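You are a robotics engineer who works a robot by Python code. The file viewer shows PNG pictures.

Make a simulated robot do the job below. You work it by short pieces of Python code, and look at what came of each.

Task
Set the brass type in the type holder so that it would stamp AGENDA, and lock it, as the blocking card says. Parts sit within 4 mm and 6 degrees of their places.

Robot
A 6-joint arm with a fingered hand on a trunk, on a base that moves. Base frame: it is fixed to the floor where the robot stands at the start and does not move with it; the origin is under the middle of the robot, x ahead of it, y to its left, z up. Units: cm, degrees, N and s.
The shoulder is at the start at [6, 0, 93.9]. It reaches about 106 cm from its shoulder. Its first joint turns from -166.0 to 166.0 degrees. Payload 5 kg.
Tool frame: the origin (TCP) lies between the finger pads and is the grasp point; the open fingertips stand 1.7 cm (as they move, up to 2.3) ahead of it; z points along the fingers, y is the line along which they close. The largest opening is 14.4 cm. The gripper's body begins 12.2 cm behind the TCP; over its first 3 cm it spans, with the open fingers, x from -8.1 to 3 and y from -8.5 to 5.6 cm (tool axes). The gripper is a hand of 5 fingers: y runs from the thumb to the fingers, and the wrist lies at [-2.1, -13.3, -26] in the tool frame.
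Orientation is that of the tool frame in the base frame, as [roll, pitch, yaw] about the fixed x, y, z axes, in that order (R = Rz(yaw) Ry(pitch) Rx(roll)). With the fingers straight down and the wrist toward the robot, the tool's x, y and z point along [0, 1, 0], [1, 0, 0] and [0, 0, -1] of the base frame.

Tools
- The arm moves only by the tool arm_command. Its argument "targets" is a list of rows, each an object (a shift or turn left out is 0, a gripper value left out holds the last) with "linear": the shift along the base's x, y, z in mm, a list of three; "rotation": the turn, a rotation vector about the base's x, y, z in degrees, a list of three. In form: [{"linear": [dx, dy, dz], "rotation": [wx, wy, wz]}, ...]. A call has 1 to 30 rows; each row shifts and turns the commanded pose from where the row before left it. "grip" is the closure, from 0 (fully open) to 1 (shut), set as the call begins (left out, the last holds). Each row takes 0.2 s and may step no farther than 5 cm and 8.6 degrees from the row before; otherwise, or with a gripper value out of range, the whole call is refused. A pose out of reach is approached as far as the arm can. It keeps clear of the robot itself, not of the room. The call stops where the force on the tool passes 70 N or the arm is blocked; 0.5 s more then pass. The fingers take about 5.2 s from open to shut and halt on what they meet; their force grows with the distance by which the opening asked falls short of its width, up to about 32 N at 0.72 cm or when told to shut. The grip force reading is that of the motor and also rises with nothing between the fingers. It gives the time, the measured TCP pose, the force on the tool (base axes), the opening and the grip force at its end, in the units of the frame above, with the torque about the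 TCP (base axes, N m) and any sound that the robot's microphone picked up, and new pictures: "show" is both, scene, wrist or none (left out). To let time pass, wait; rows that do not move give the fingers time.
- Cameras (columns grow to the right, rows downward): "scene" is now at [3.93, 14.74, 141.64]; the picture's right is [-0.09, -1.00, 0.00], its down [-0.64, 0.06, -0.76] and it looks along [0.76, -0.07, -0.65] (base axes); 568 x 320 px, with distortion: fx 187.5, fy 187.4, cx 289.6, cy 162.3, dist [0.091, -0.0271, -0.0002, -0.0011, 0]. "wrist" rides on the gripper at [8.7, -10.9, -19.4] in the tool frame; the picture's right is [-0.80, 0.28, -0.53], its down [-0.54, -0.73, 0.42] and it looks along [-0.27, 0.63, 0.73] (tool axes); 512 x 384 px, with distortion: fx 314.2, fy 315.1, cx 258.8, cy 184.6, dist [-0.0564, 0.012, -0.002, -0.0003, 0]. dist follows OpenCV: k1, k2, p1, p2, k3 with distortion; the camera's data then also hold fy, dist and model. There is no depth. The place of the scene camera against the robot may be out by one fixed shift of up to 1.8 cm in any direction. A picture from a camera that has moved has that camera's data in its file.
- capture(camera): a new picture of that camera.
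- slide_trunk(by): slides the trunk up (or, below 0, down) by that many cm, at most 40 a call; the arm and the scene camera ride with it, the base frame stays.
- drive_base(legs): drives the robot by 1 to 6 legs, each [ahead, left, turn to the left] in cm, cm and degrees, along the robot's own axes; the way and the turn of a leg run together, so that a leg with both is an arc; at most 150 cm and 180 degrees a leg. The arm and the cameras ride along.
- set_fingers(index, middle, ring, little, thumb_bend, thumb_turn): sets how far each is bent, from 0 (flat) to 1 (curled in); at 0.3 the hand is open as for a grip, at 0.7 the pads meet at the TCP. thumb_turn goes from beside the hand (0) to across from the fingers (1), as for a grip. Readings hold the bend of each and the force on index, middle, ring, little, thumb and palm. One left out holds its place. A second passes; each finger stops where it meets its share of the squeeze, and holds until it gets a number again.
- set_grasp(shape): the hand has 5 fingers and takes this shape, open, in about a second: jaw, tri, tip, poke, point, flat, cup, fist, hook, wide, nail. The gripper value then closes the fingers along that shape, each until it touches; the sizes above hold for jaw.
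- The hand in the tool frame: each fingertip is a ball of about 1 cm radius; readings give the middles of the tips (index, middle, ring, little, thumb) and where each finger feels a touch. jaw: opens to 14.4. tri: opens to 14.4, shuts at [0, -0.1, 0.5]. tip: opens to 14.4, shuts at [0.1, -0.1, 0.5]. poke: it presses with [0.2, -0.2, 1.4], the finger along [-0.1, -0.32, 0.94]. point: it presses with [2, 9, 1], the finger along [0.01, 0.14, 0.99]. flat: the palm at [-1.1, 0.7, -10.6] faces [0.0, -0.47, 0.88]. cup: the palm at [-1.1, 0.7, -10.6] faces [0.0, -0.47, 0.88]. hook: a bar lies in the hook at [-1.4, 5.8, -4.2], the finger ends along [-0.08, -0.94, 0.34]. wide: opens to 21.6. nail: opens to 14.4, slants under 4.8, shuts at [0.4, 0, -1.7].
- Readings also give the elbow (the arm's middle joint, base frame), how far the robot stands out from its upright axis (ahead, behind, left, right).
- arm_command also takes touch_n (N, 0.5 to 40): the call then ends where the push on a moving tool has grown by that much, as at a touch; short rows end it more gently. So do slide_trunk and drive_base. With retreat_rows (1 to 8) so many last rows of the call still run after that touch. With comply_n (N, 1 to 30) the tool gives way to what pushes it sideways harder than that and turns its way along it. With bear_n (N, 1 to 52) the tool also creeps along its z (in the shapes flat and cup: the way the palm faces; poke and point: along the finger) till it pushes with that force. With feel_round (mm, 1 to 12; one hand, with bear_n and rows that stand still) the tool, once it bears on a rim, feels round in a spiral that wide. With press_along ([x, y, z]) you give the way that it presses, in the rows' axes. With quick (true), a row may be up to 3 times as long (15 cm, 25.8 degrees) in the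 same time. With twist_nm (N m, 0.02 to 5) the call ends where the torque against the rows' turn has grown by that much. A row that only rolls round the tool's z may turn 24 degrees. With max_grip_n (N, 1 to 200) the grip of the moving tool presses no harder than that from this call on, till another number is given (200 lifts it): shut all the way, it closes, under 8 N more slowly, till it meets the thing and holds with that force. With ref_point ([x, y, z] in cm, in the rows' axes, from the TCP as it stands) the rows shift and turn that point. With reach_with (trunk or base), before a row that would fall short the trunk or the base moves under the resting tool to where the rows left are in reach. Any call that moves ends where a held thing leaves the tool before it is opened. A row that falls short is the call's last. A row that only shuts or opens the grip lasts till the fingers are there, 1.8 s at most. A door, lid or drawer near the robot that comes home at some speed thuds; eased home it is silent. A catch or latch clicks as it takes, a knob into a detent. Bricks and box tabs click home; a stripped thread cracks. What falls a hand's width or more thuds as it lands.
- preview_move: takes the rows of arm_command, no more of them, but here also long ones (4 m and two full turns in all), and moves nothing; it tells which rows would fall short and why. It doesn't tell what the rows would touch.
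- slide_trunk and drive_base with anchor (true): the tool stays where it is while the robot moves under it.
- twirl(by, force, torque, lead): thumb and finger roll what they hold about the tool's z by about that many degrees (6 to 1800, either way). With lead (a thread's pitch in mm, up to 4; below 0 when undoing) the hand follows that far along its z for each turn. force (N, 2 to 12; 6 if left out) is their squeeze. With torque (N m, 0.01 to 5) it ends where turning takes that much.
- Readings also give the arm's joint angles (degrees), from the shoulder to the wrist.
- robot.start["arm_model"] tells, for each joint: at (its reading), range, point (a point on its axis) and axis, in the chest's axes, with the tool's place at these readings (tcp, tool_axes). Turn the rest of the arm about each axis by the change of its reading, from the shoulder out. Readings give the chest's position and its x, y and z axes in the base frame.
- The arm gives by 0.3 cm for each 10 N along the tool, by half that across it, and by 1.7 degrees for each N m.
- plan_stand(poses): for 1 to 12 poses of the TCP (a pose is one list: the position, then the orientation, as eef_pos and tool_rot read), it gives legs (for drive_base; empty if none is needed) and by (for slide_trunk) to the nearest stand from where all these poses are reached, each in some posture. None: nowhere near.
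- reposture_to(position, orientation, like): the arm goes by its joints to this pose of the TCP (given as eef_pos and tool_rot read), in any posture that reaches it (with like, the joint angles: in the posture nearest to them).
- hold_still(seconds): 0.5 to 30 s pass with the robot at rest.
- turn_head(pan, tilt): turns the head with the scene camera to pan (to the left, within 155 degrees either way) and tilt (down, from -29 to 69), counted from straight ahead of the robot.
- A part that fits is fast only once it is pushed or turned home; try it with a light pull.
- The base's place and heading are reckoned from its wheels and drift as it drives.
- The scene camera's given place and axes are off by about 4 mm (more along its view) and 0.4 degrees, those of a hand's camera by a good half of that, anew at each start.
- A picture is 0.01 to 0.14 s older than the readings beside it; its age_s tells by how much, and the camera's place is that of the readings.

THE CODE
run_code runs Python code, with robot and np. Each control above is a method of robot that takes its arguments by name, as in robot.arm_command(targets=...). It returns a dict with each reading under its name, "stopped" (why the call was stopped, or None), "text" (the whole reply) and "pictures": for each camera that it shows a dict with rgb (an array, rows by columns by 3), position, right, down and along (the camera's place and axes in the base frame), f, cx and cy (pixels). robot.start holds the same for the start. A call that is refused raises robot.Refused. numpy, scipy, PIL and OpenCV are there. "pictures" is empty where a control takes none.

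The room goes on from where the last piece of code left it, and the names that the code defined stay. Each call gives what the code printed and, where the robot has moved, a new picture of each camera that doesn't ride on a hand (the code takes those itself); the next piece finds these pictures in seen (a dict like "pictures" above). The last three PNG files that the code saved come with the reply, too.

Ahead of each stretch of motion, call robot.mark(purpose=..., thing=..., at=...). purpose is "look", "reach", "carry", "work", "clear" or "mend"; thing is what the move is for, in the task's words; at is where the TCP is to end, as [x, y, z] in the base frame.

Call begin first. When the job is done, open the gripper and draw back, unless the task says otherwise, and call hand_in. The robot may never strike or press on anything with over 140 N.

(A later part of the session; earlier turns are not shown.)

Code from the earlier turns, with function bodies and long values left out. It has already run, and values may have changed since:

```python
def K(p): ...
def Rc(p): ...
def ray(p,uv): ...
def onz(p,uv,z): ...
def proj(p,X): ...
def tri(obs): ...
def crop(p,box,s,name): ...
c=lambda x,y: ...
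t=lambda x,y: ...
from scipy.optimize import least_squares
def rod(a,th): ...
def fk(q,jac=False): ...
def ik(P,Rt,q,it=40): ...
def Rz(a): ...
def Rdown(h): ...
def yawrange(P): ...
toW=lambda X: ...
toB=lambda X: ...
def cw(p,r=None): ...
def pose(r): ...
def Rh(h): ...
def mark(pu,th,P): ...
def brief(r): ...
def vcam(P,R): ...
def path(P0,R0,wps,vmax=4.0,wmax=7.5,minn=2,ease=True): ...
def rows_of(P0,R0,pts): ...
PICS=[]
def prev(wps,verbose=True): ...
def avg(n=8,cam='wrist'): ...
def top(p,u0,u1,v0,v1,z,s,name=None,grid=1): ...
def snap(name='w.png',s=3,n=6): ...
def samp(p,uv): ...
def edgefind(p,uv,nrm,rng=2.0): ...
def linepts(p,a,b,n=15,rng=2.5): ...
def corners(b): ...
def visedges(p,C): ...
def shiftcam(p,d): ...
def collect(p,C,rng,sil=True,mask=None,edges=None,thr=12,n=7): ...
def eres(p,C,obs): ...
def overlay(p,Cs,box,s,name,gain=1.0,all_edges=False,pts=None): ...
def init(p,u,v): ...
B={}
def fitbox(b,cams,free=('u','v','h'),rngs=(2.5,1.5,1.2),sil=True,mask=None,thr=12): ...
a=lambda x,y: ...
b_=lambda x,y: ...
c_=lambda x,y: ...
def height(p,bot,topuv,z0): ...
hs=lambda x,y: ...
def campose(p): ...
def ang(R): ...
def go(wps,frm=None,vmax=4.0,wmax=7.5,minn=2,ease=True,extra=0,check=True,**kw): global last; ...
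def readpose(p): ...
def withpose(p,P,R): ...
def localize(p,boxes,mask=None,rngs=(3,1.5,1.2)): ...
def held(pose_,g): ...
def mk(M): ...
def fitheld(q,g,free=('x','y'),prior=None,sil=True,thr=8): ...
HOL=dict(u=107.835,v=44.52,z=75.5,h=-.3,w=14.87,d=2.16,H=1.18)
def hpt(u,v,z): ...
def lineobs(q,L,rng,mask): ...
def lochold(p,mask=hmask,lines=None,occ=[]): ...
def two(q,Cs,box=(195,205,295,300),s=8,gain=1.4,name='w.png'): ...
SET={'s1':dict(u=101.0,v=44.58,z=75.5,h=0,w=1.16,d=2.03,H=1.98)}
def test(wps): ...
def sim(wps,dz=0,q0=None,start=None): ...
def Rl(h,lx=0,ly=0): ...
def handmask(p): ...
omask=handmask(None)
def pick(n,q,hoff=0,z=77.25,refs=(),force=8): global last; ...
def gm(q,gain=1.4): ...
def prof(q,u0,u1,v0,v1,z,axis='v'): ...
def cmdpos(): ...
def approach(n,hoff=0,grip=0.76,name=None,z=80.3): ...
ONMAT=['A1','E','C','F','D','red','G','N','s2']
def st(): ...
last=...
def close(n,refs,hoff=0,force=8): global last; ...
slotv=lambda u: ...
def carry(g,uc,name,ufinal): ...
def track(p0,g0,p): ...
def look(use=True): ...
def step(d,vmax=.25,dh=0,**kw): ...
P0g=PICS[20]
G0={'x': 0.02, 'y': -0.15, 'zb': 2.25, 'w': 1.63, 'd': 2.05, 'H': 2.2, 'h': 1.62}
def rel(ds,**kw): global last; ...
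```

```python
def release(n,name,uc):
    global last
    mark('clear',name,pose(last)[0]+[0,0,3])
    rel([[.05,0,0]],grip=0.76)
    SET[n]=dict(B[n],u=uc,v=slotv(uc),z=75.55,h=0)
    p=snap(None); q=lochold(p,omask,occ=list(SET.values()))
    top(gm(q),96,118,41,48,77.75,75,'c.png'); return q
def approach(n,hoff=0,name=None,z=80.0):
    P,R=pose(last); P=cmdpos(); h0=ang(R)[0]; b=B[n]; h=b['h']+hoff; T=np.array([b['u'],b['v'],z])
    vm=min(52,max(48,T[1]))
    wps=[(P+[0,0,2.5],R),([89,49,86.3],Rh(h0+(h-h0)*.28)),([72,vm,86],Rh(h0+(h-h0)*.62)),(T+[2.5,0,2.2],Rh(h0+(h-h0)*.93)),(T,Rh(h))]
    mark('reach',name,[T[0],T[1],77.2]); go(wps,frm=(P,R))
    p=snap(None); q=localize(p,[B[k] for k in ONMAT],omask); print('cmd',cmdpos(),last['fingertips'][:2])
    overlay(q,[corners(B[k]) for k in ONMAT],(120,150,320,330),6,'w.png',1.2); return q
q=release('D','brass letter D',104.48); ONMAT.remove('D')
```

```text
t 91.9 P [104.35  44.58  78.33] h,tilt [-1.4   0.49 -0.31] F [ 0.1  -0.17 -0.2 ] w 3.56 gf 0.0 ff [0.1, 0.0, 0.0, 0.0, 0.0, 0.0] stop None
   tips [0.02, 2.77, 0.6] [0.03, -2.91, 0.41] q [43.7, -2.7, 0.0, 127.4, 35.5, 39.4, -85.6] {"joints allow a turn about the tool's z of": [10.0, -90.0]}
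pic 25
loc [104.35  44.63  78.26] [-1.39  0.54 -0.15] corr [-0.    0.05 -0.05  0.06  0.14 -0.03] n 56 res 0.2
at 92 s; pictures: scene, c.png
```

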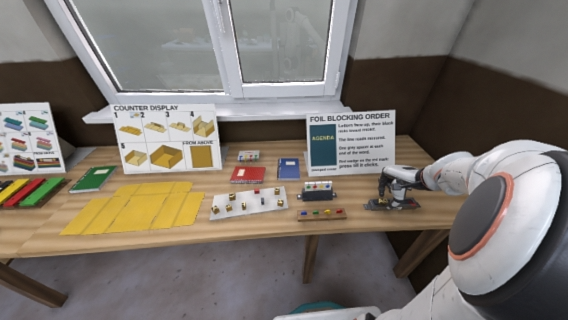

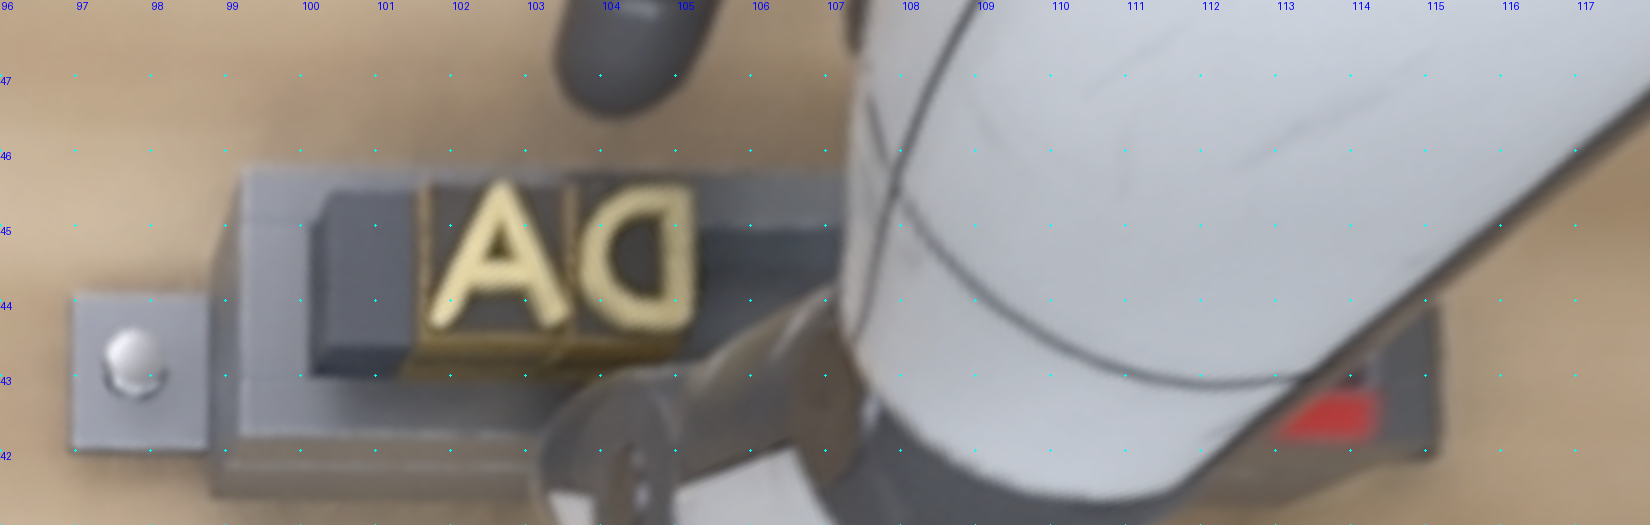

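```python
SET['D'].update(u=104.45); SET['A2'].update(u=102.62,w=1.95)
q=approach('N',name='brass letter N')
```

```text
t 96.5 P [64.77 47.36 79.95] h,tilt [70.8  -0.25 -0.12] F [0.61 0.35 0.1 ] w 3.52 gf 0.0 ff [0.0, 0.1, 0.0, 0.1, 0.1, 0.1] stop None
   tips [0.02, 2.77, 0.6] [0.03, -2.91, 0.41] q [-1.7, 2.0, 0.0, 119.4, 27.7, 61.8, -110.7] {"joints allow a turn about the tool's z of": [40.0, -60.0]}
pic 26
loc [64.74 47.33 80.02] [70.84 -0.24 -0.2 ] corr [-0.07  0.01  0.06  0.   -0.03 -0.03]
cmd [64.84 47.51 79.99] [[0.02, 2.77, 0.6], [-1.12, -0.55, -6.8]]
at 97 s; pictures: scene, w.png
```

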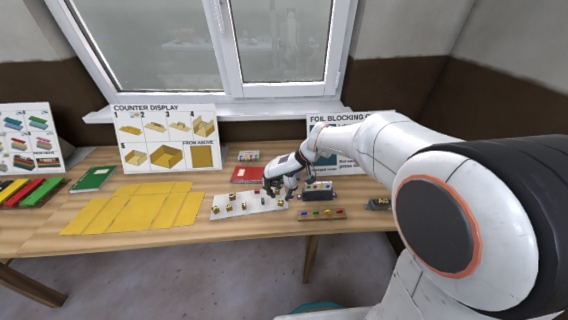

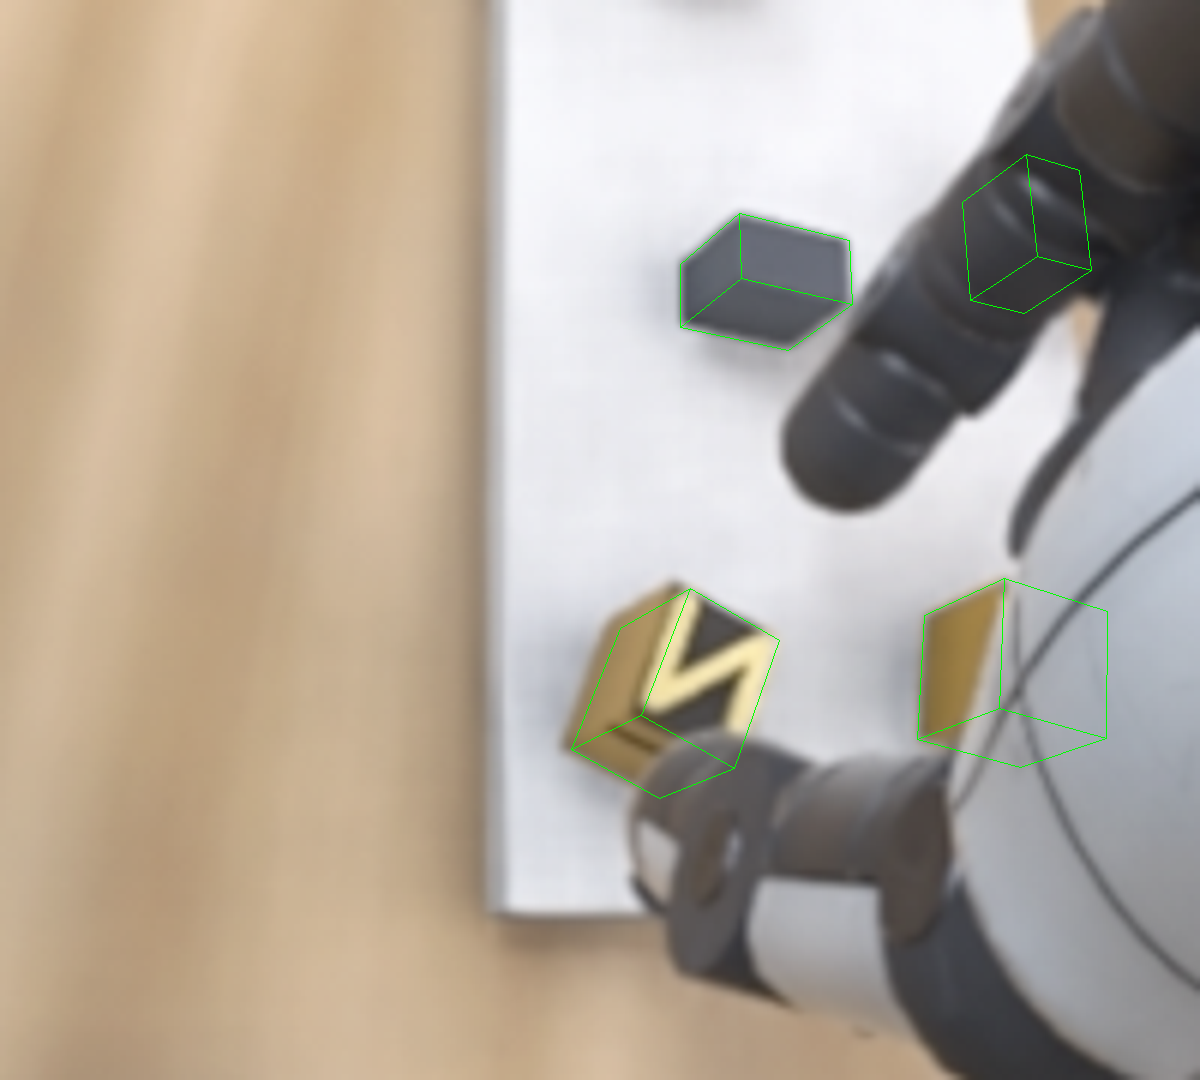

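```python
B['N']=fitbox(dict(B['N'],w=1.72,d=2.05,v=B['N']['v']-.1,h=72),[q],('u','v','h','w'),mask=omask)
def descend(n,q,hoff=0,z=77.25):
    b=B[n]; ht=b['h']+hoff; T=np.array([b['u'],b['v'],z])
    off=q['pose'][0]-readpose(PICS[-1])[0]; C=cmdpos()+off*.8
    go([(T+[0,0,1.5],Rh(ht)),(T,Rh(ht))],frm=(C,q['pose'][1]),vmax=1.0,touch_n=3)
    assert last['stopped'] is None
descend('N',q)
q,G0=close('N',('s2','F','E','A1')); P0g=PICS[-1]
```

```text
{'u': 64.83, 'v': 47.35, 'z': 75.0, 'h': 73.18, 'w': 1.72, 'd': 2.05, 'H': 2.2} med res 0.11 28
t 98.2 P [64.69 47.26 77.14] h,tilt [73.2   0.09  0.29] F [-0.57 -0.21 -0.6 ] w 3.52 gf 0.2 ff [0.1, 0.1, 0.0, 0.0, 0.0, 0.0] stop None
   tips [0.02, 2.77, 0.6] [0.03, -2.91, 0.41] q [-1.3, 4.9, 0.0, 120.5, 30.7, 60.3, -116.2] {"joints allow a turn about the tool's z of": [40.0, -60.0]}
t 99.9 P [64.84 47.33 77.19] h,tilt [73.1   0.09  0.29] F [-0.63  0.1  -0.1 ] w 1.8 gf 8.1 ff [6.6, 0.0, 0.0, 0.1, 6.6, 0.0] stop None
   tips [0.15, 1.71, 0.58] [0.03, -2.0, 0.41] q [-1.4, 4.9, 0.0, 120.6, 30.8, 60.1, -116.2] {'mean force': [0.0, 0.24, 0.29], 'touch': [[0.05, 1.05, 0.61], None, None, None, [-0.01, -1.13, 0.36]], "joints allow a turn about the tool's z of": [40.0, -60.0]}
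pic 27
loc [64.75 47.27 77.18] [73.09  0.05  0.21] corr [-0.03  0.    0.03  0.01 -0.04 -0.05]
held {'x': -0.05, 'y': -0.01, 'zb': 2.18, 'w': 1.72, 'd': 2.05, 'H': 2.2, 'h': -0.4} res 0.12 21
at 100 s; pictures: scene, s.png
```

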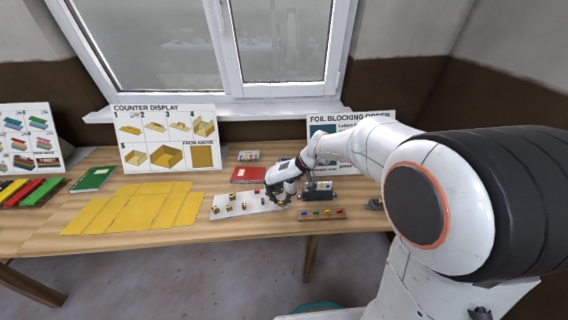

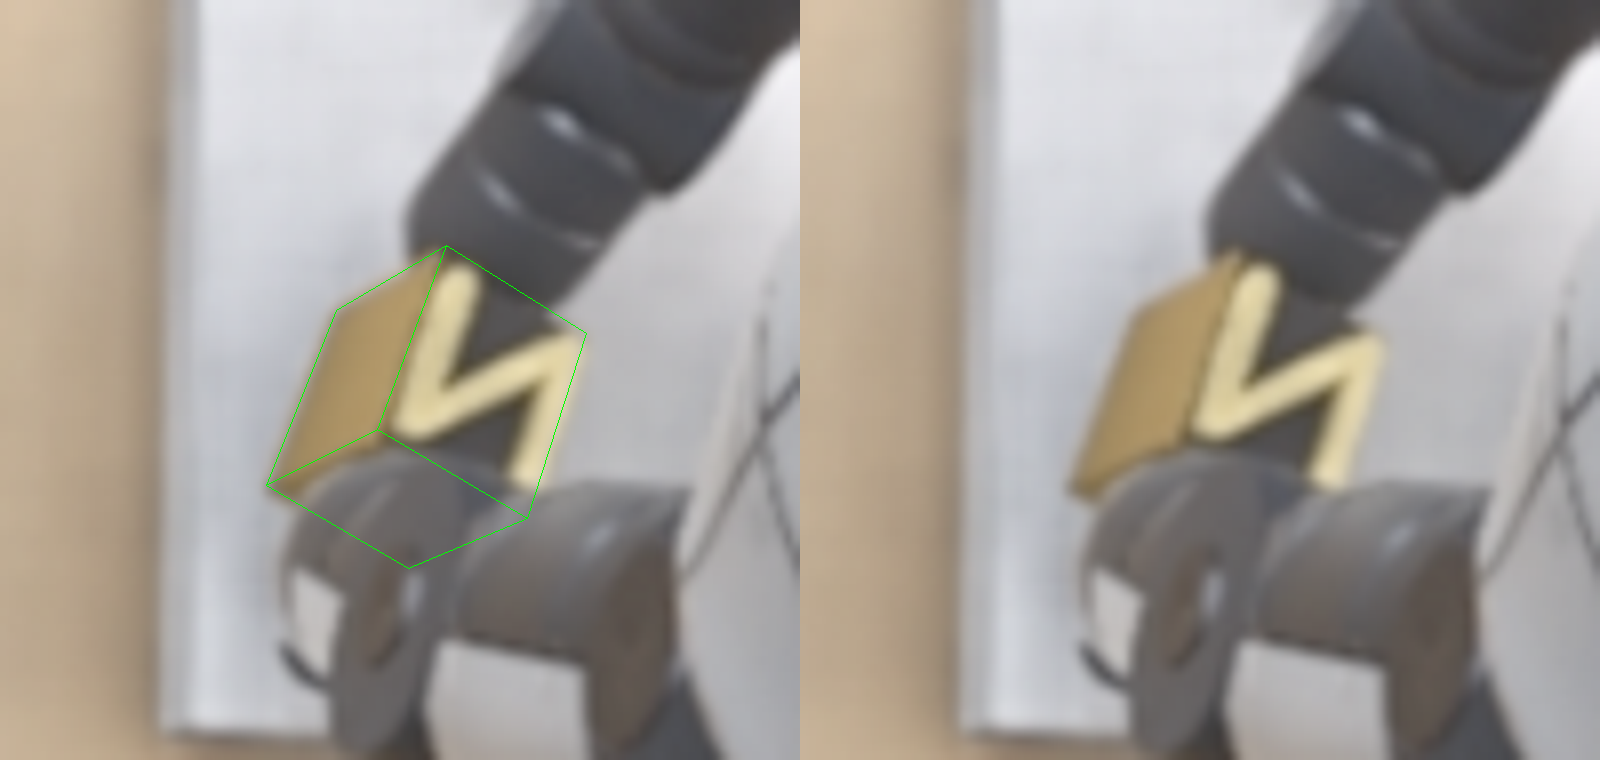

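```python
def carry(g,uc,name,ufinal,zh=.4):
    global last
    P,R=pose(last); C=cmdpos(); h0=ang(R)[0]; h=-.3-g.get('h',0)*.6
    if h0>150: h0-=360
    T=np.array([uc+g['x'],slotv(uc)-g['y']-.06,76.68+g['zb']+zh])
    mark('carry',name,[ufinal,T[1],78.3])
    u1=max(P[0]+3.5,68); vm=48.5 if h0>-30 else 50.5
    wps=[(C+[0,0,3.2],R),([u1,(P[1]*2+vm)/3,86.8],Rh(h0+(h-h0)*.3)),([88,vm,86.8],Rh(h0+(h-h0)*.72)),(T+[-.3,0,3],Rh(h)),(T+[0,0,.5],Rh(h))]
    pts=path(C,R,wps,4.0,8.2)+[(T+[0,0,.22],Rh(h)),(T+[0,0,.08],Rh(h)),(T,Rh(h))]
    rows=rows_of(C,R,pts); assert len(rows)<=30,len(rows)
    x=robot.preview_move(targets=rows); assert 'every row is in reach' in x,x['text']
    last=robot.arm_command(targets=rows); brief(last); print('target',T)
carry(G0,106.75,'brass letter N',106.15); ONMAT.remove('N')
q,g=look(False); track(P0g,G0,PICS[-1])
```

```text
t 104.4 P [106.64  44.5   79.21] h,tilt [ 0.2 -0.1 -0. ] F [ 0.25  0.37 -1.1 ] w 1.64 gf 7.7 ff [7.1, 0.1, 0.0, 0.0, 7.2, 0.0] stop None
   tips [0.03, 1.66, 0.53] [0.03, -2.0, 0.41] q [46.5, -0.3, 0.0, 123.1, 32.5, 44.5, -88.1] {'touch': [[0.13, 1.02, 0.59], None, None, None, [0.04, -1.09, 0.34]], "joints allow a turn about the tool's z of": [20.0, -80.0]}
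target [106.7   44.48  79.26]
pic 28
loc [106.59  44.48  79.21] [ 0.08 -0.1   0.13] corr [-0.13  0.05  0.04  0.05  0.09 -0.12] n 66 res 0.33
cmd [106.66  44.47  79.19] read [106.72  44.44  79.17]
foot u 105.78 107.51 dv -0.06 z 77.03 h [-0.31 -0.1   0.13]
track du,dv,dh [-0.03  0.02 -2.04] rms 0.28
at 104 s; pictures: scene, w.png, c.png
```

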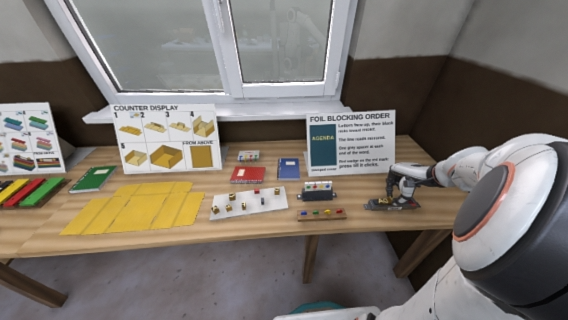

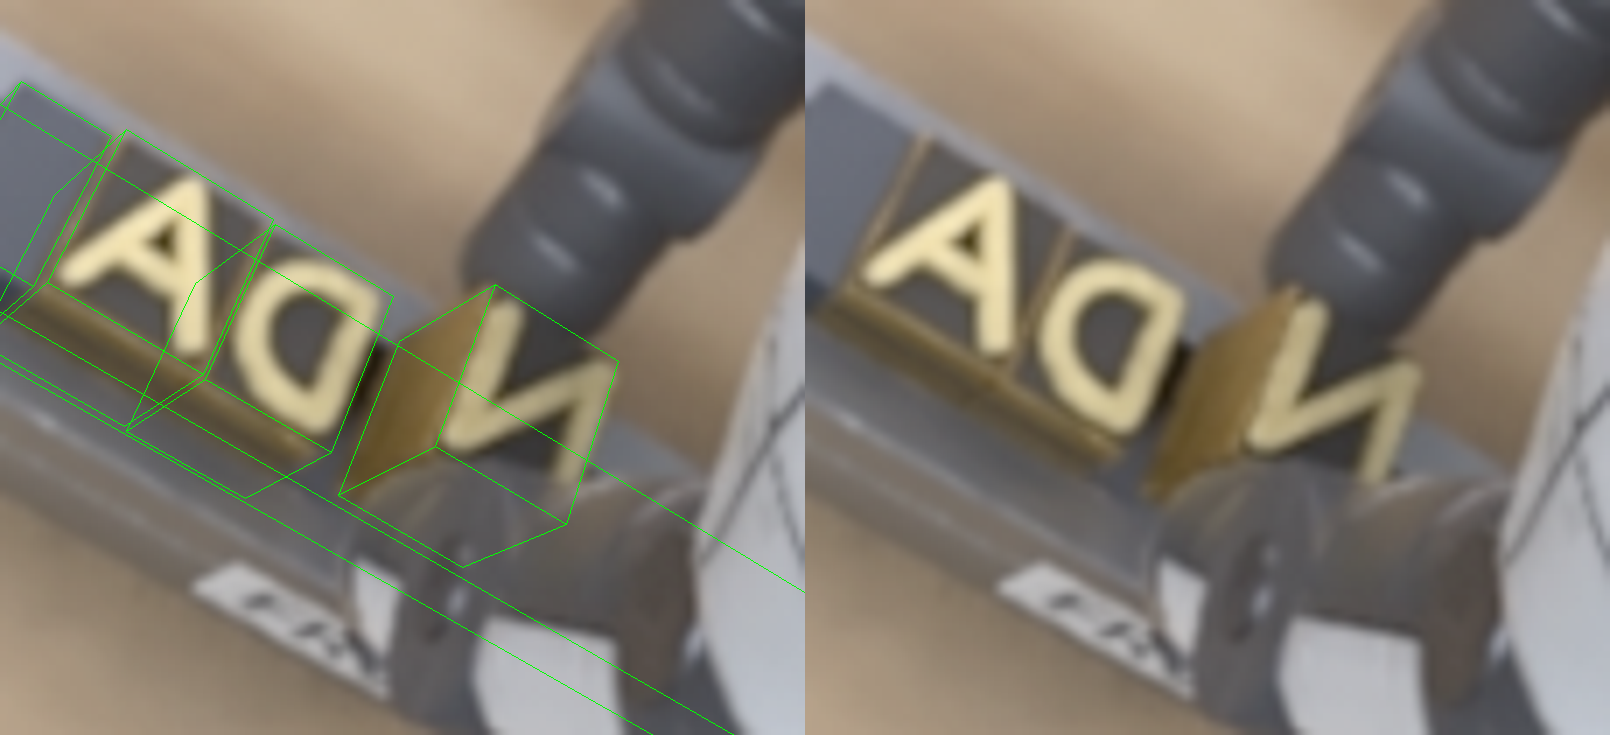

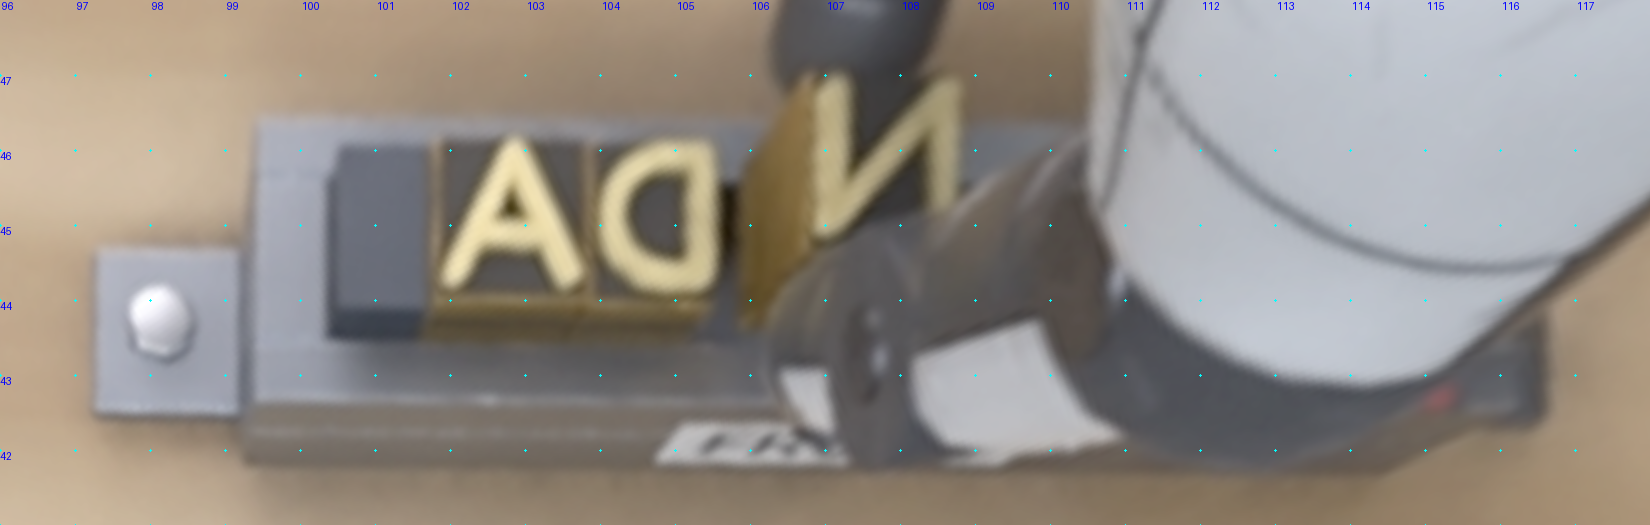

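```python
def insert(dv,dz,du,touch=4):
    zs=np.array([.05,.08,.12,.2,.22,.19]); zs*=dz/zs.sum()
    rows=[[0,dv if i==0 else 0,-z] for i,z in enumerate(zs)]
    if du: rows+=[[-du*a,0,0] for a in(.35,.33,.2,.12)]
    return rel(rows+[[0,0,0]]*3,touch_n=touch)
insert(.04,.86,.55)
q,g=look(False)
```

```text
t 107.2 P [106.17  44.43  78.5 ] h,tilt [ 0.2 -0.1 -0. ] F [ 0.77  0.67 -0.8 ] w 1.66 gf 7.7 ff [7.5, 0.0, 0.0, 0.1, 7.6, 0.1] stop None
   tips [0.12, 1.82, 0.61] [-0.15, -1.98, 0.41] q [46.0, -0.1, 0.0, 124.1, 33.9, 43.2, -88.7] {'mean force': [0.35, 0.01, -0.74], 'touch': [[0.13, 0.93, 0.6], None, None, None, [-0.09, -1.07, 0.39]], "joints allow a turn about the tool's z of": [20.0, -80.0]}
pic 29
loc [106.19  44.6   78.31] [ 0.21 -0.04  0.38] corr [ 0.01  0.1  -0.14  0.03  0.35  0.02] n 60 res 0.25
cmd [106.1   44.46  78.38] read [106.18  44.5   78.45]
foot u 105.36 107.09 dv 0.06 z 76.13 h [-0.18 -0.04  0.38]
at 107 s; pictures: scene, w.png, c.png
```

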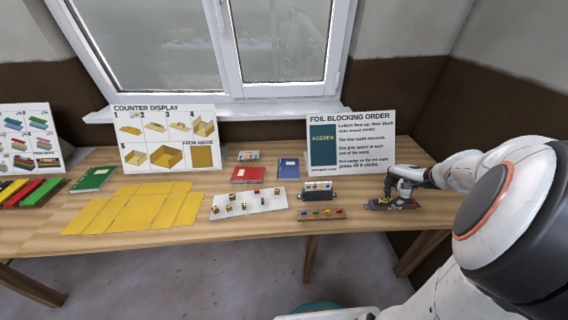

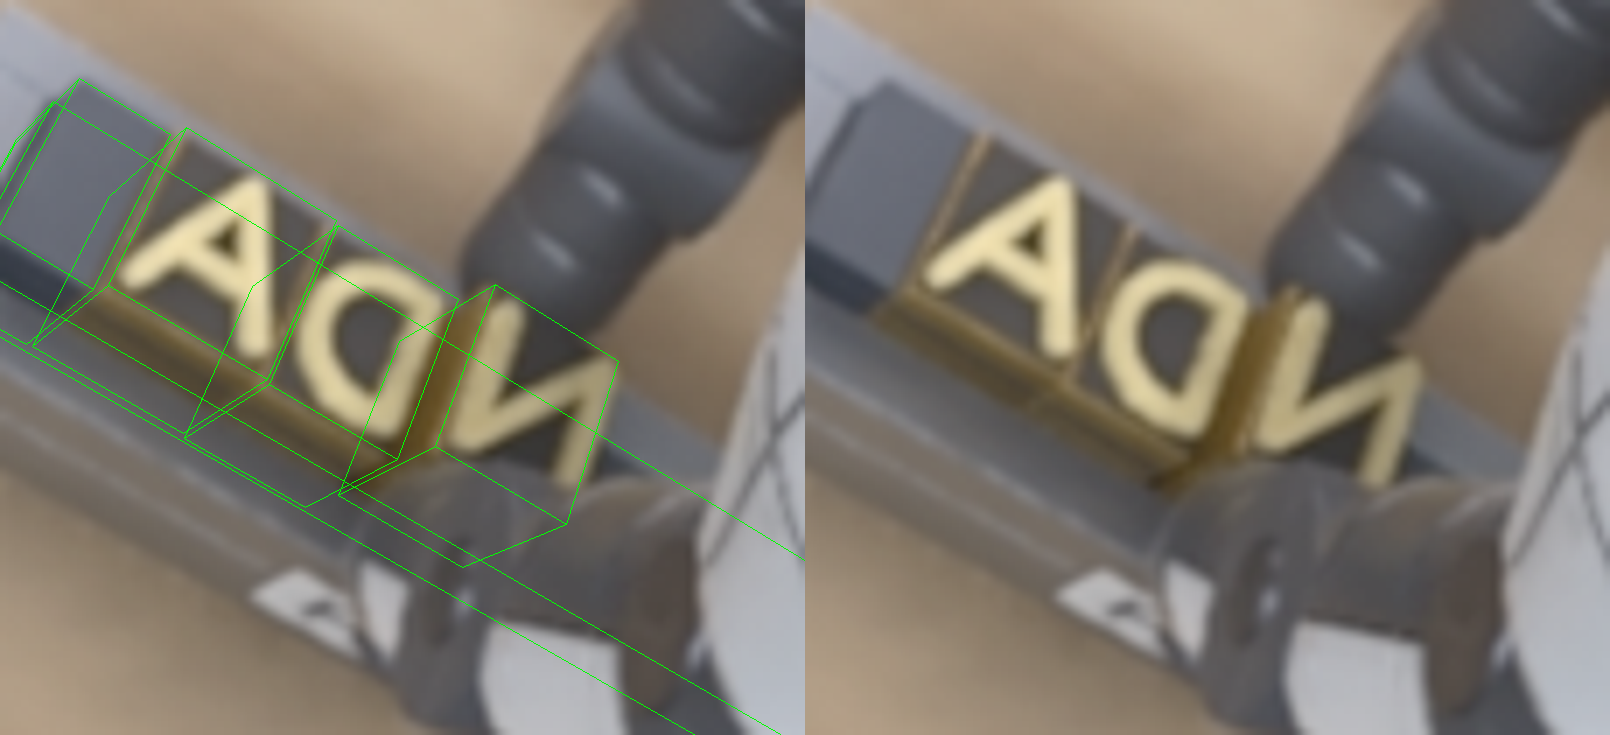

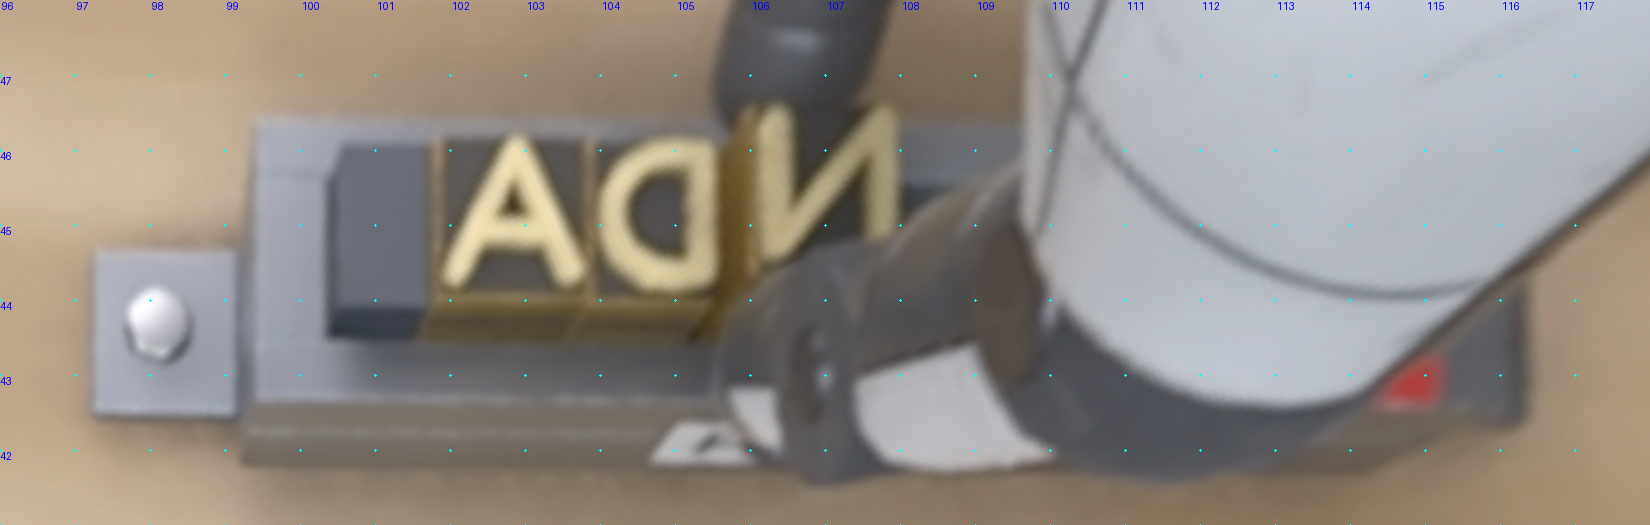

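```python
def release(n,name,uc,grip=0.76,back=0):
    global last
    mark('clear',name,pose(last)[0]+[0,0,3])
    rel([[back,0,0]],grip=grip)
    SET[n]=dict(B[n],u=uc,v=slotv(uc),z=75.55,h=0)
    p=snap(None); q=lochold(p,omask,occ=list(SET.values()))
    top(gm(q),96,118,41,48,77.75,75,'c.png'); return q
q=release('N','brass letter N',106.2,0.795)
```

```text
t 108.7 P [106.17  44.43  78.52] h,tilt [ 0.2 -0.1 -0. ] F [-0.79 -1.03  0.3 ] w 2.78 gf 0.0 ff [0.0, 0.1, 0.0, 0.0, 0.0, 0.0] stop None
   tips [-0.02, 2.53, 0.6] [0.01, -2.6, 0.42] q [46.0, -0.1, 0.0, 124.1, 33.9, 43.2, -88.7] {'mean force': [0.01, -0.08, -0.2], "joints allow a turn about the tool's z of": [20.0, -80.0]}
pic 30
loc [106.18  44.54  78.48] [ 0.14 -0.04  0.12] corr [-0.    0.03  0.01  0.04  0.09 -0.05] n 58 res 0.21
at 109 s; pictures: scene, c.png
```

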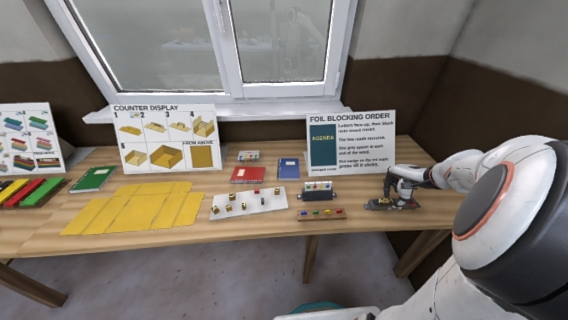

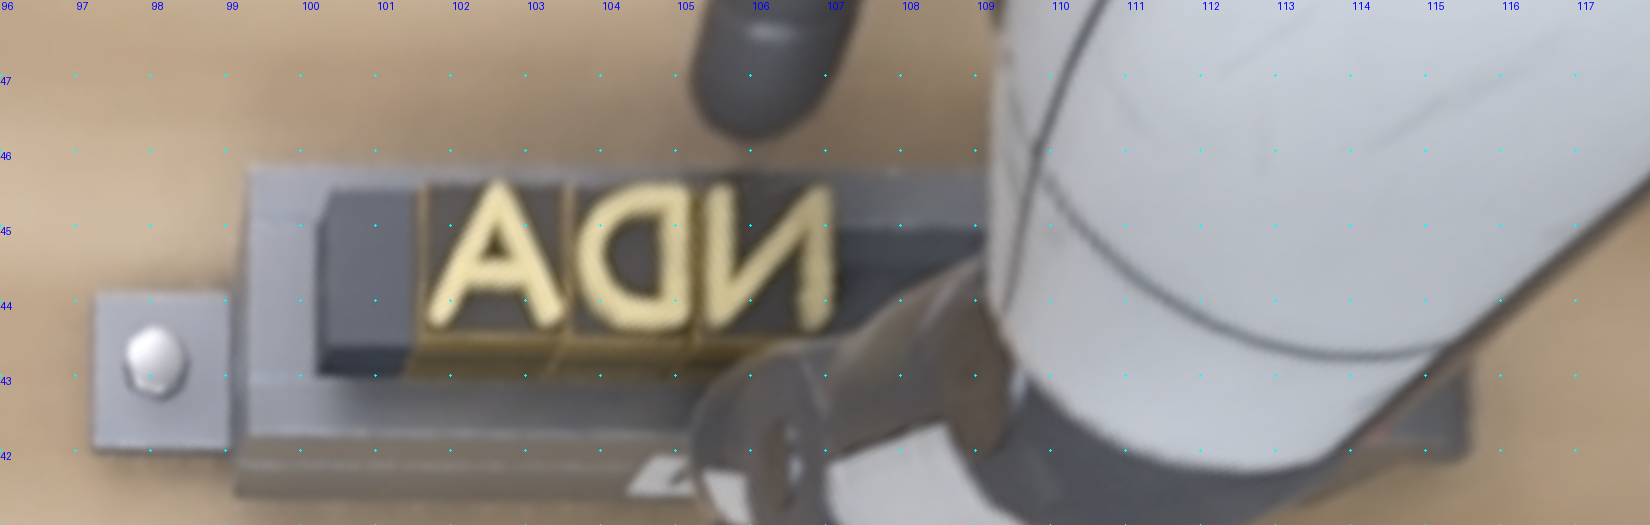

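```python
SET['N'].update(u=106.25,w=1.78)
def approach(n,hoff=0,name=None,z=80.0,off=(0,0),**kw):
    P,R=pose(last); P=cmdpos(); h0=ang(R)[0]; b=B[n]; h=b['h']+hoff; T=np.array([b['u'],b['v'],z])+Rh(h)@[off[0],off[1],0]
    vm=min(52,max(48 if h>-20 else 51,T[1]))
    wps=[(P+[0,0,2.5],R),([89,49.5,86.3],Rh(h0+(h-h0)*.22)),([72,vm,86],Rh(h0+(h-h0)*.55)),(T+[2.5,0,2.2],Rh(h0+(h-h0)*.88)),(T,Rh(h))]
    mark('reach',name,[b['u'],b['v'],77.2]); go(wps,frm=(P,R),wmax=8.2,**kw)
    p=snap(None); q=localize(p,[B[k] for k in ONMAT],omask); print('cmd',cmdpos(),last['fingertips'][:2])
    overlay(q,[corners(B[k]) for k in ONMAT],(120,170,320,370),6,'w.png',1.2); return q
q=approach('E',name='brass letter E',off=(-.8,.2))
```

```text
t 113.1 P [45.63 46.04 80.01] h,tilt [-66.2    0.13  -0.05] F [-0.11 -0.41 -0.5 ] w 3.24 gf 0.0 ff [0.1, 0.0, 0.0, 0.0, 0.0, 0.0] stop None
   tips [0.9, 2.3, 0.54] [0.01, -2.6, 0.42] q [-50.9, 25.5, 0.0, 88.1, -65.1, 104.7, 93.1] {"joints allow a turn about the tool's z of": [120.0, -90.0]}
pic 31
loc [45.65 45.87 80.18] [-66.12   0.05  -0.11] corr [-0.01 -0.1   0.15 -0.02 -0.05  0.1 ]
cmd [45.77 46.03 79.97] [[0.9, 2.3, 0.54], [-2.03, -0.46, -6.62]]
at 113 s; pictures: scene, w.png
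```

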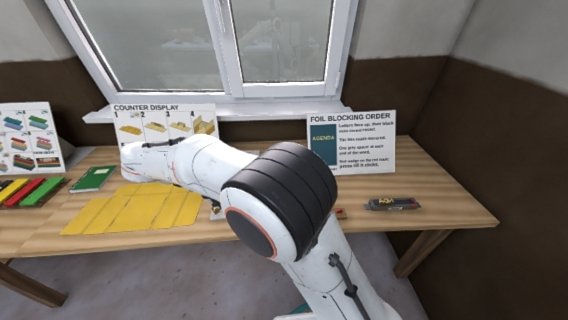

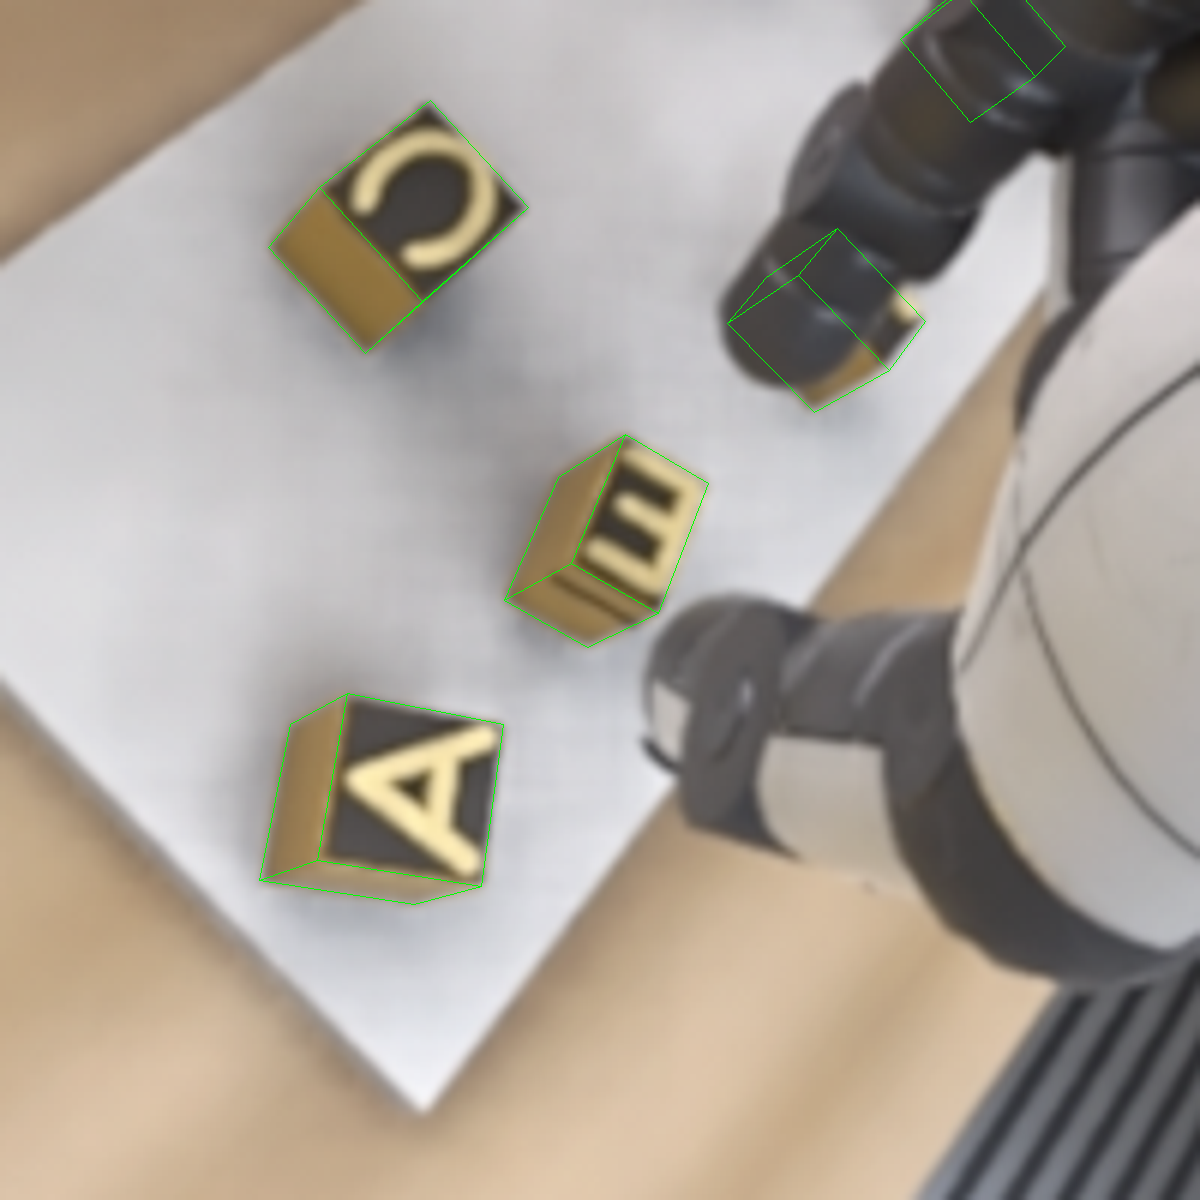

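```python
def calm(name):
    global last
    mark('mend',name,pose(last)[0])
    last=robot.set_fingers(middle=0.8,ring=0.82,little=0.85); st()
    for i in range(8):
        last=robot.hold_still(seconds=1.0); st(); ft=last['fingertips']
        if abs(ft[0][0])<.1 and ft[1][0]>-1.38 and last['bend'][1]<.875: break
calm('brass letter E')
```

```text
114.4 3.8 0.1 [[0.59, 2.6, 0.57], [-2.06, -1.01, -6.32], [-3.59, -1.07, -7.34], [-5.09, -1.27, -8.16], [0.01, -2.6, 0.42]] [0.3, 1.0, -0.3] [0.6, 0.92, 0.93, 0.94, 0.62, 1.0]
115.4 3.86 0.0 [[0.18, 2.69, 0.64], [-1.49, -1.18, -6.08], [-3.62, -1.46, -6.93], [-5.02, -1.36, -8.01], [0.01, -2.6, 0.42]] [0.7, 1.4, -0.2] [0.59, 0.91, 0.91, 0.93, 0.62, 1.0]
116.4 3.65 0.1 [[0.17, 2.48, 0.56], [-1.32, -1.23, -5.37], [-3.54, -1.59, -6.39], [-4.95, -1.57, -7.83], [0.01, -2.6, 0.42]] [-0.7, 0.4, -0.1] [0.61, 0.89, 0.9, 0.92, 0.62, 1.0]
117.4 3.65 0.0 [[0.17, 2.48, 0.56], [-1.24, -1.43, -4.92], [-3.54, -1.66, -5.93], [-4.83, -1.62, -7.53], [0.01, -2.6, 0.42]] [0.3, -0.6, -0.3] [0.61, 0.87, 0.89, 0.91, 0.62, 1.0]
118.4 3.62 0.1 [[0.17, 2.48, 0.56], [-1.33, -1.43, -4.5], [-3.43, -1.97, -5.45], [-4.78, -1.68, -7.31], [0.01, -2.6, 0.42]] [0.4, -0.7, -0.4] [0.61, 0.86, 0.87, 0.9, 0.62, 1.0]
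119.4 3.63 0.1 [[0.17, 2.48, 0.56], [-1.32, -1.54, -4.05], [-3.43, -1.98, -5.08], [-4.67, -1.8, -6.92], [0.01, -2.6, 0.42]] [-0.5, 0.2, 0.3] [0.61, 0.85, 0.86, 0.89, 0.62, 1.0]
120.4 3.63 0.1 [[0.17, 2.48, 0.56], [-1.33, -1.5, -3.52], [-3.43, -1.98, -4.63], [-4.74, -1.88, -6.65], [0.01, -2.6, 0.42]] [0.3, 0.3, 0.4] [0.61, 0.83, 0.85, 0.89, 0.62, 1.0]
121.4 3.6 0.2 [[0.17, 2.48, 0.56], [-1.4, -1.5, -2.9], [-3.4, -2.05, -4.02], [-4.67, -1.87, -6.34], [0.01, -2.6, 0.42]] [-0.2, -0.6, -0.6] [0.61, 0.82, 0.83, 0.87, 0.62, 1.0]
122.4 3.63 0.0 [[0.17, 2.48, 0.56], [-1.29, -1.39, -2.42], [-3.52, -2.04, -3.52], [-4.6, -1.87, -5.95], [0.01, -2.6, 0.42]] [0.5, 0.4, -0.1] [0.61, 0.8, 0.82, 0.87, 0.62, 1.0]
at 122 s; pictures: scene
```

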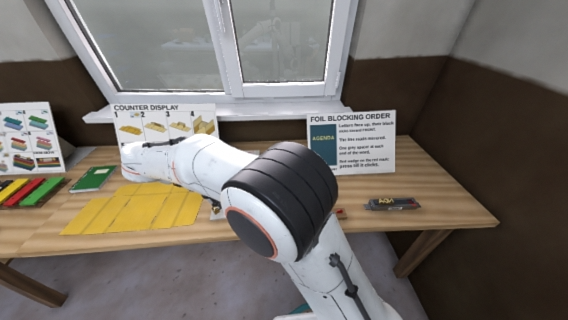

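```python
b=B['E']; R=Rh(b['h']); c=np.array([b['u'],b['v'],77.25])
p=snap(None); q=localize(p,[B[k] for k in ('E','C','A1','red')],omask)
off=q['pose'][0]-readpose(PICS[-1])[0]; C=cmdpos()+off*.8; print(C,off)
mark('reach','brass letter E',c)
go([(c+R@[-.8,.2,-1.5],R),(c+R@[-.8,.2,-.15],R),(c+R@[-.12,.17,0],R)],frm=(C,q['pose'][1]),vmax=.6,touch_n=2.5,grip=0.795,extra=1); st()
p=snap(None); q=localize(p,[B[k] for k in ('E','C','red')],omask); two(q,[corners(b),corners(B['A1'])],(170,210,290,335),6)
print(q['pose'][1].T@(c-q['pose'][0]))
```

```text
pic 32
loc [45.67 45.89 80.15] [-65.9    0.1    0.01] corr [ 0.01 -0.08  0.11  0.07 -0.04  0.31]
[45.77 45.99 80.07] [ 0.01 -0.08  0.11]
t 124.7 P [45.4  46.76 77.13] h,tilt [-66.6   -0.18  -0.08] F [ 0.65 -0.32  0.6 ] w 2.78 gf 0.0 ff [0.0, 0.0, 0.1, 0.0, 0.2, 0.0] stop None
   tips [0.25, 2.43, 0.55] [0.01, -2.6, 0.42] q [-50.5, 28.4, 0.0, 88.2, -63.5, 101.2, 96.3] {"joints allow a turn about the tool's z of": [120.0, -90.0]}
124.7 2.78 0.0 [[0.25, 2.43, 0.55], [-1.5, -0.57, -6.73], [-3.5, -0.94, -7.85], [-5.25, -1.14, -8.65], [0.01, -2.6, 0.42]] [0.4, -0.6, 0.6] [0.61, 0.93, 0.95, 0.96, 0.62, 1.0]
pic 33
loc [45.39 46.63 77.17] [-66.24  -0.14  -0.01] corr [-0.05 -0.13 -0.01 -0.01  0.06  0.37]
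[ 0.1  -0.12 -0.08]
at 125 s; pictures: scene, w.png
```

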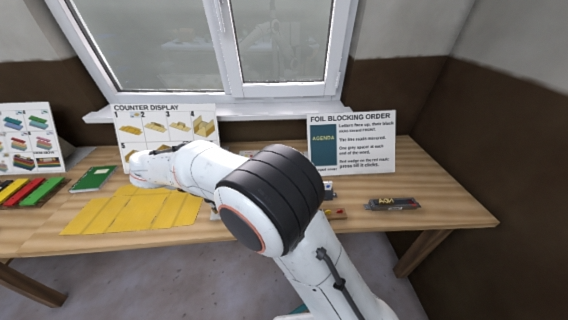

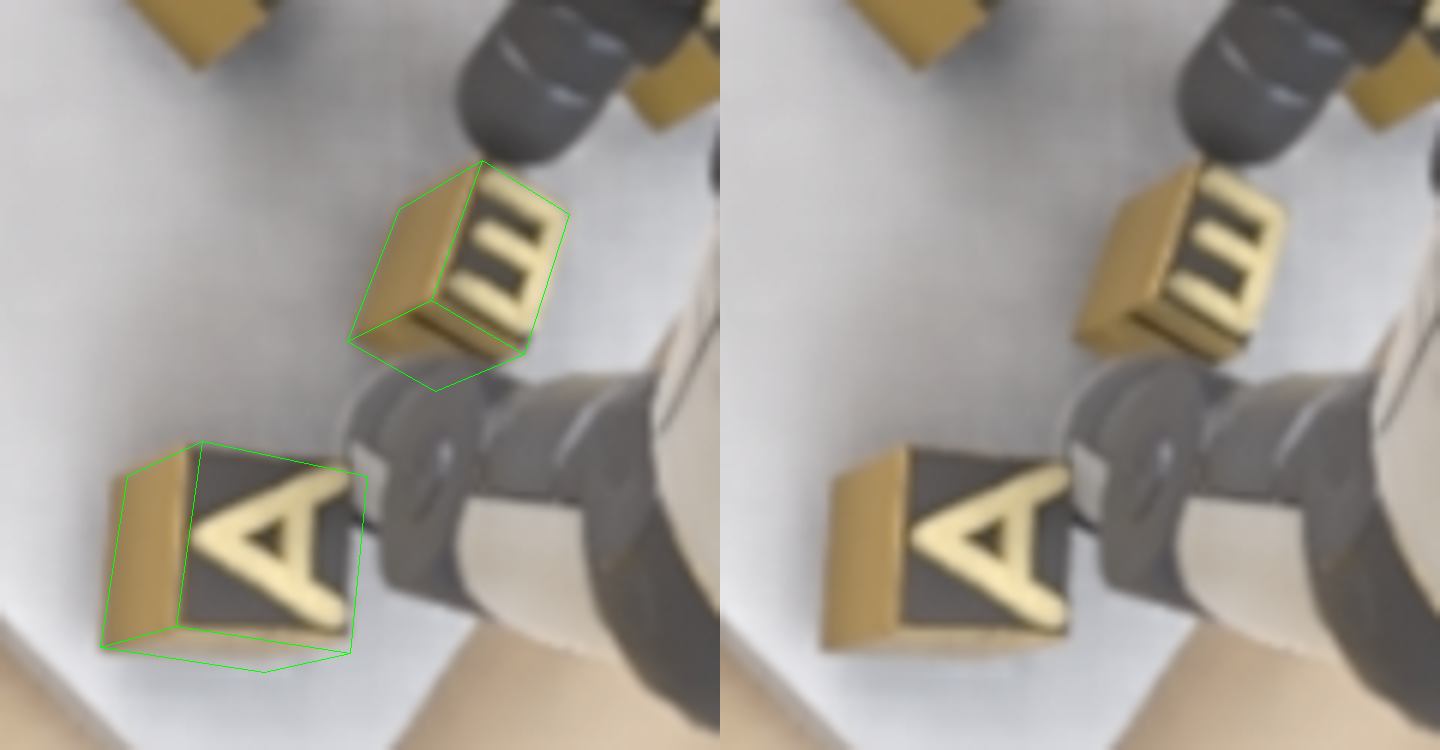

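```python
last=robot.hold_still(seconds=0.5); st()
ims=[robot.capture(camera='wrist')['pictures']['wrist']['rgb'].astype(float) for _ in range(3)]
print([np.abs(i-PICS[-1]['rgb'])[205:240,244:275].mean().round(1) for i in ims],[np.abs(i-PICS[-1]['rgb'])[280:320,185:225].mean().round(1) for i in ims])
```

```text
125.2 3.01 0.0 [[0.56, 2.32, 0.58], [-1.59, -0.5, -6.65], [-3.5, -0.94, -7.85], [-5.25, -1.14, -8.65], [0.01, -2.6, 0.42]] [0.4, -0.1, 0.0] [0.62, 0.93, 0.95, 0.96, 0.62, 1.0]
[np.float64(13.1), np.float64(13.7), np.float64(13.8)] [np.float64(2.8), np.float64(4.7), np.float64(4.4)]
at 125 s; pictures: scene
```

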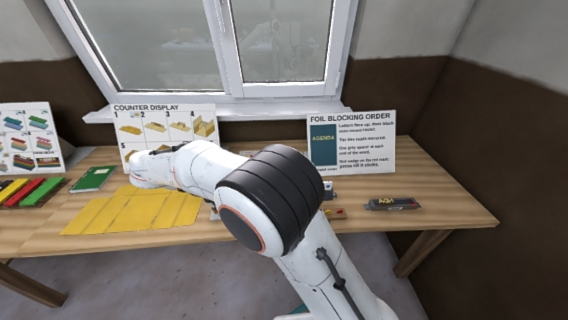

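```python
def calm(name):
    global last
    mark('mend',name,pose(last)[0])
    last=robot.set_fingers(middle=0.83); st(); prev_=None
    for i in range(8):
        last=robot.hold_still(seconds=1.0); st(); ft=last['fingertips']
        if ft[0]==prev_ and abs(ft[0][0])<.2 and last['bend'][1]<.885: return True
        prev_=ft[0]
print(calm('brass letter E'))
p=snap(None); q=localize(p,[B[k] for k in ('E','C','red')],omask); P,R=q['pose']
overlay(q,[corners(b)],(190,200,290,310),9,'w.png',1.3,pts=proj(q,P+np.array([[0,2.5,.58],[0,-2.6,.42]])@R.T))
```

```text
126.5 3.58 0.1 [[0.38, 2.39, 0.59], [-1.62, -1.04, -6.41], [-3.5, -0.94, -7.85], [-5.25, -1.14, -8.65], [0.01, -2.6, 0.42]] [0.3, -0.1, -0.1] [0.61, 0.92, 0.95, 0.96, 0.62, 1.0]
127.5 3.6 0.1 [[0.16, 2.59, 0.69], [-1.3, -1.14, -5.98], [-3.5, -0.94, -7.85], [-5.25, -1.14, -8.65], [0.01, -2.6, 0.42]] [-0.2, -0.6, 0.3] [0.61, 0.91, 0.95, 0.96, 0.62, 1.0]
128.6 3.6 0.3 [[0.16, 2.59, 0.69], [-1.21, -1.36, -5.57], [-3.5, -0.94, -7.85], [-5.25, -1.14, -8.65], [0.01, -2.6, 0.42]] [-0.4, 0.8, -0.1] [0.61, 0.9, 0.95, 0.96, 0.62, 1.0]
129.6 3.6 0.1 [[0.16, 2.59, 0.69], [-1.36, -1.48, -5.21], [-3.5, -0.94, -7.85], [-5.25, -1.14, -8.65], [0.01, -2.6, 0.42]] [0.1, -0.4, 0.6] [0.61, 0.88, 0.95, 0.96, 0.62, 1.0]
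True
pic 34
loc [45.39 46.62 77.17] [-66.25  -0.14  -0.  ] corr [-0.05 -0.13 -0.01 -0.02  0.07  0.36]
at 130 s; pictures: scene, w.png
```

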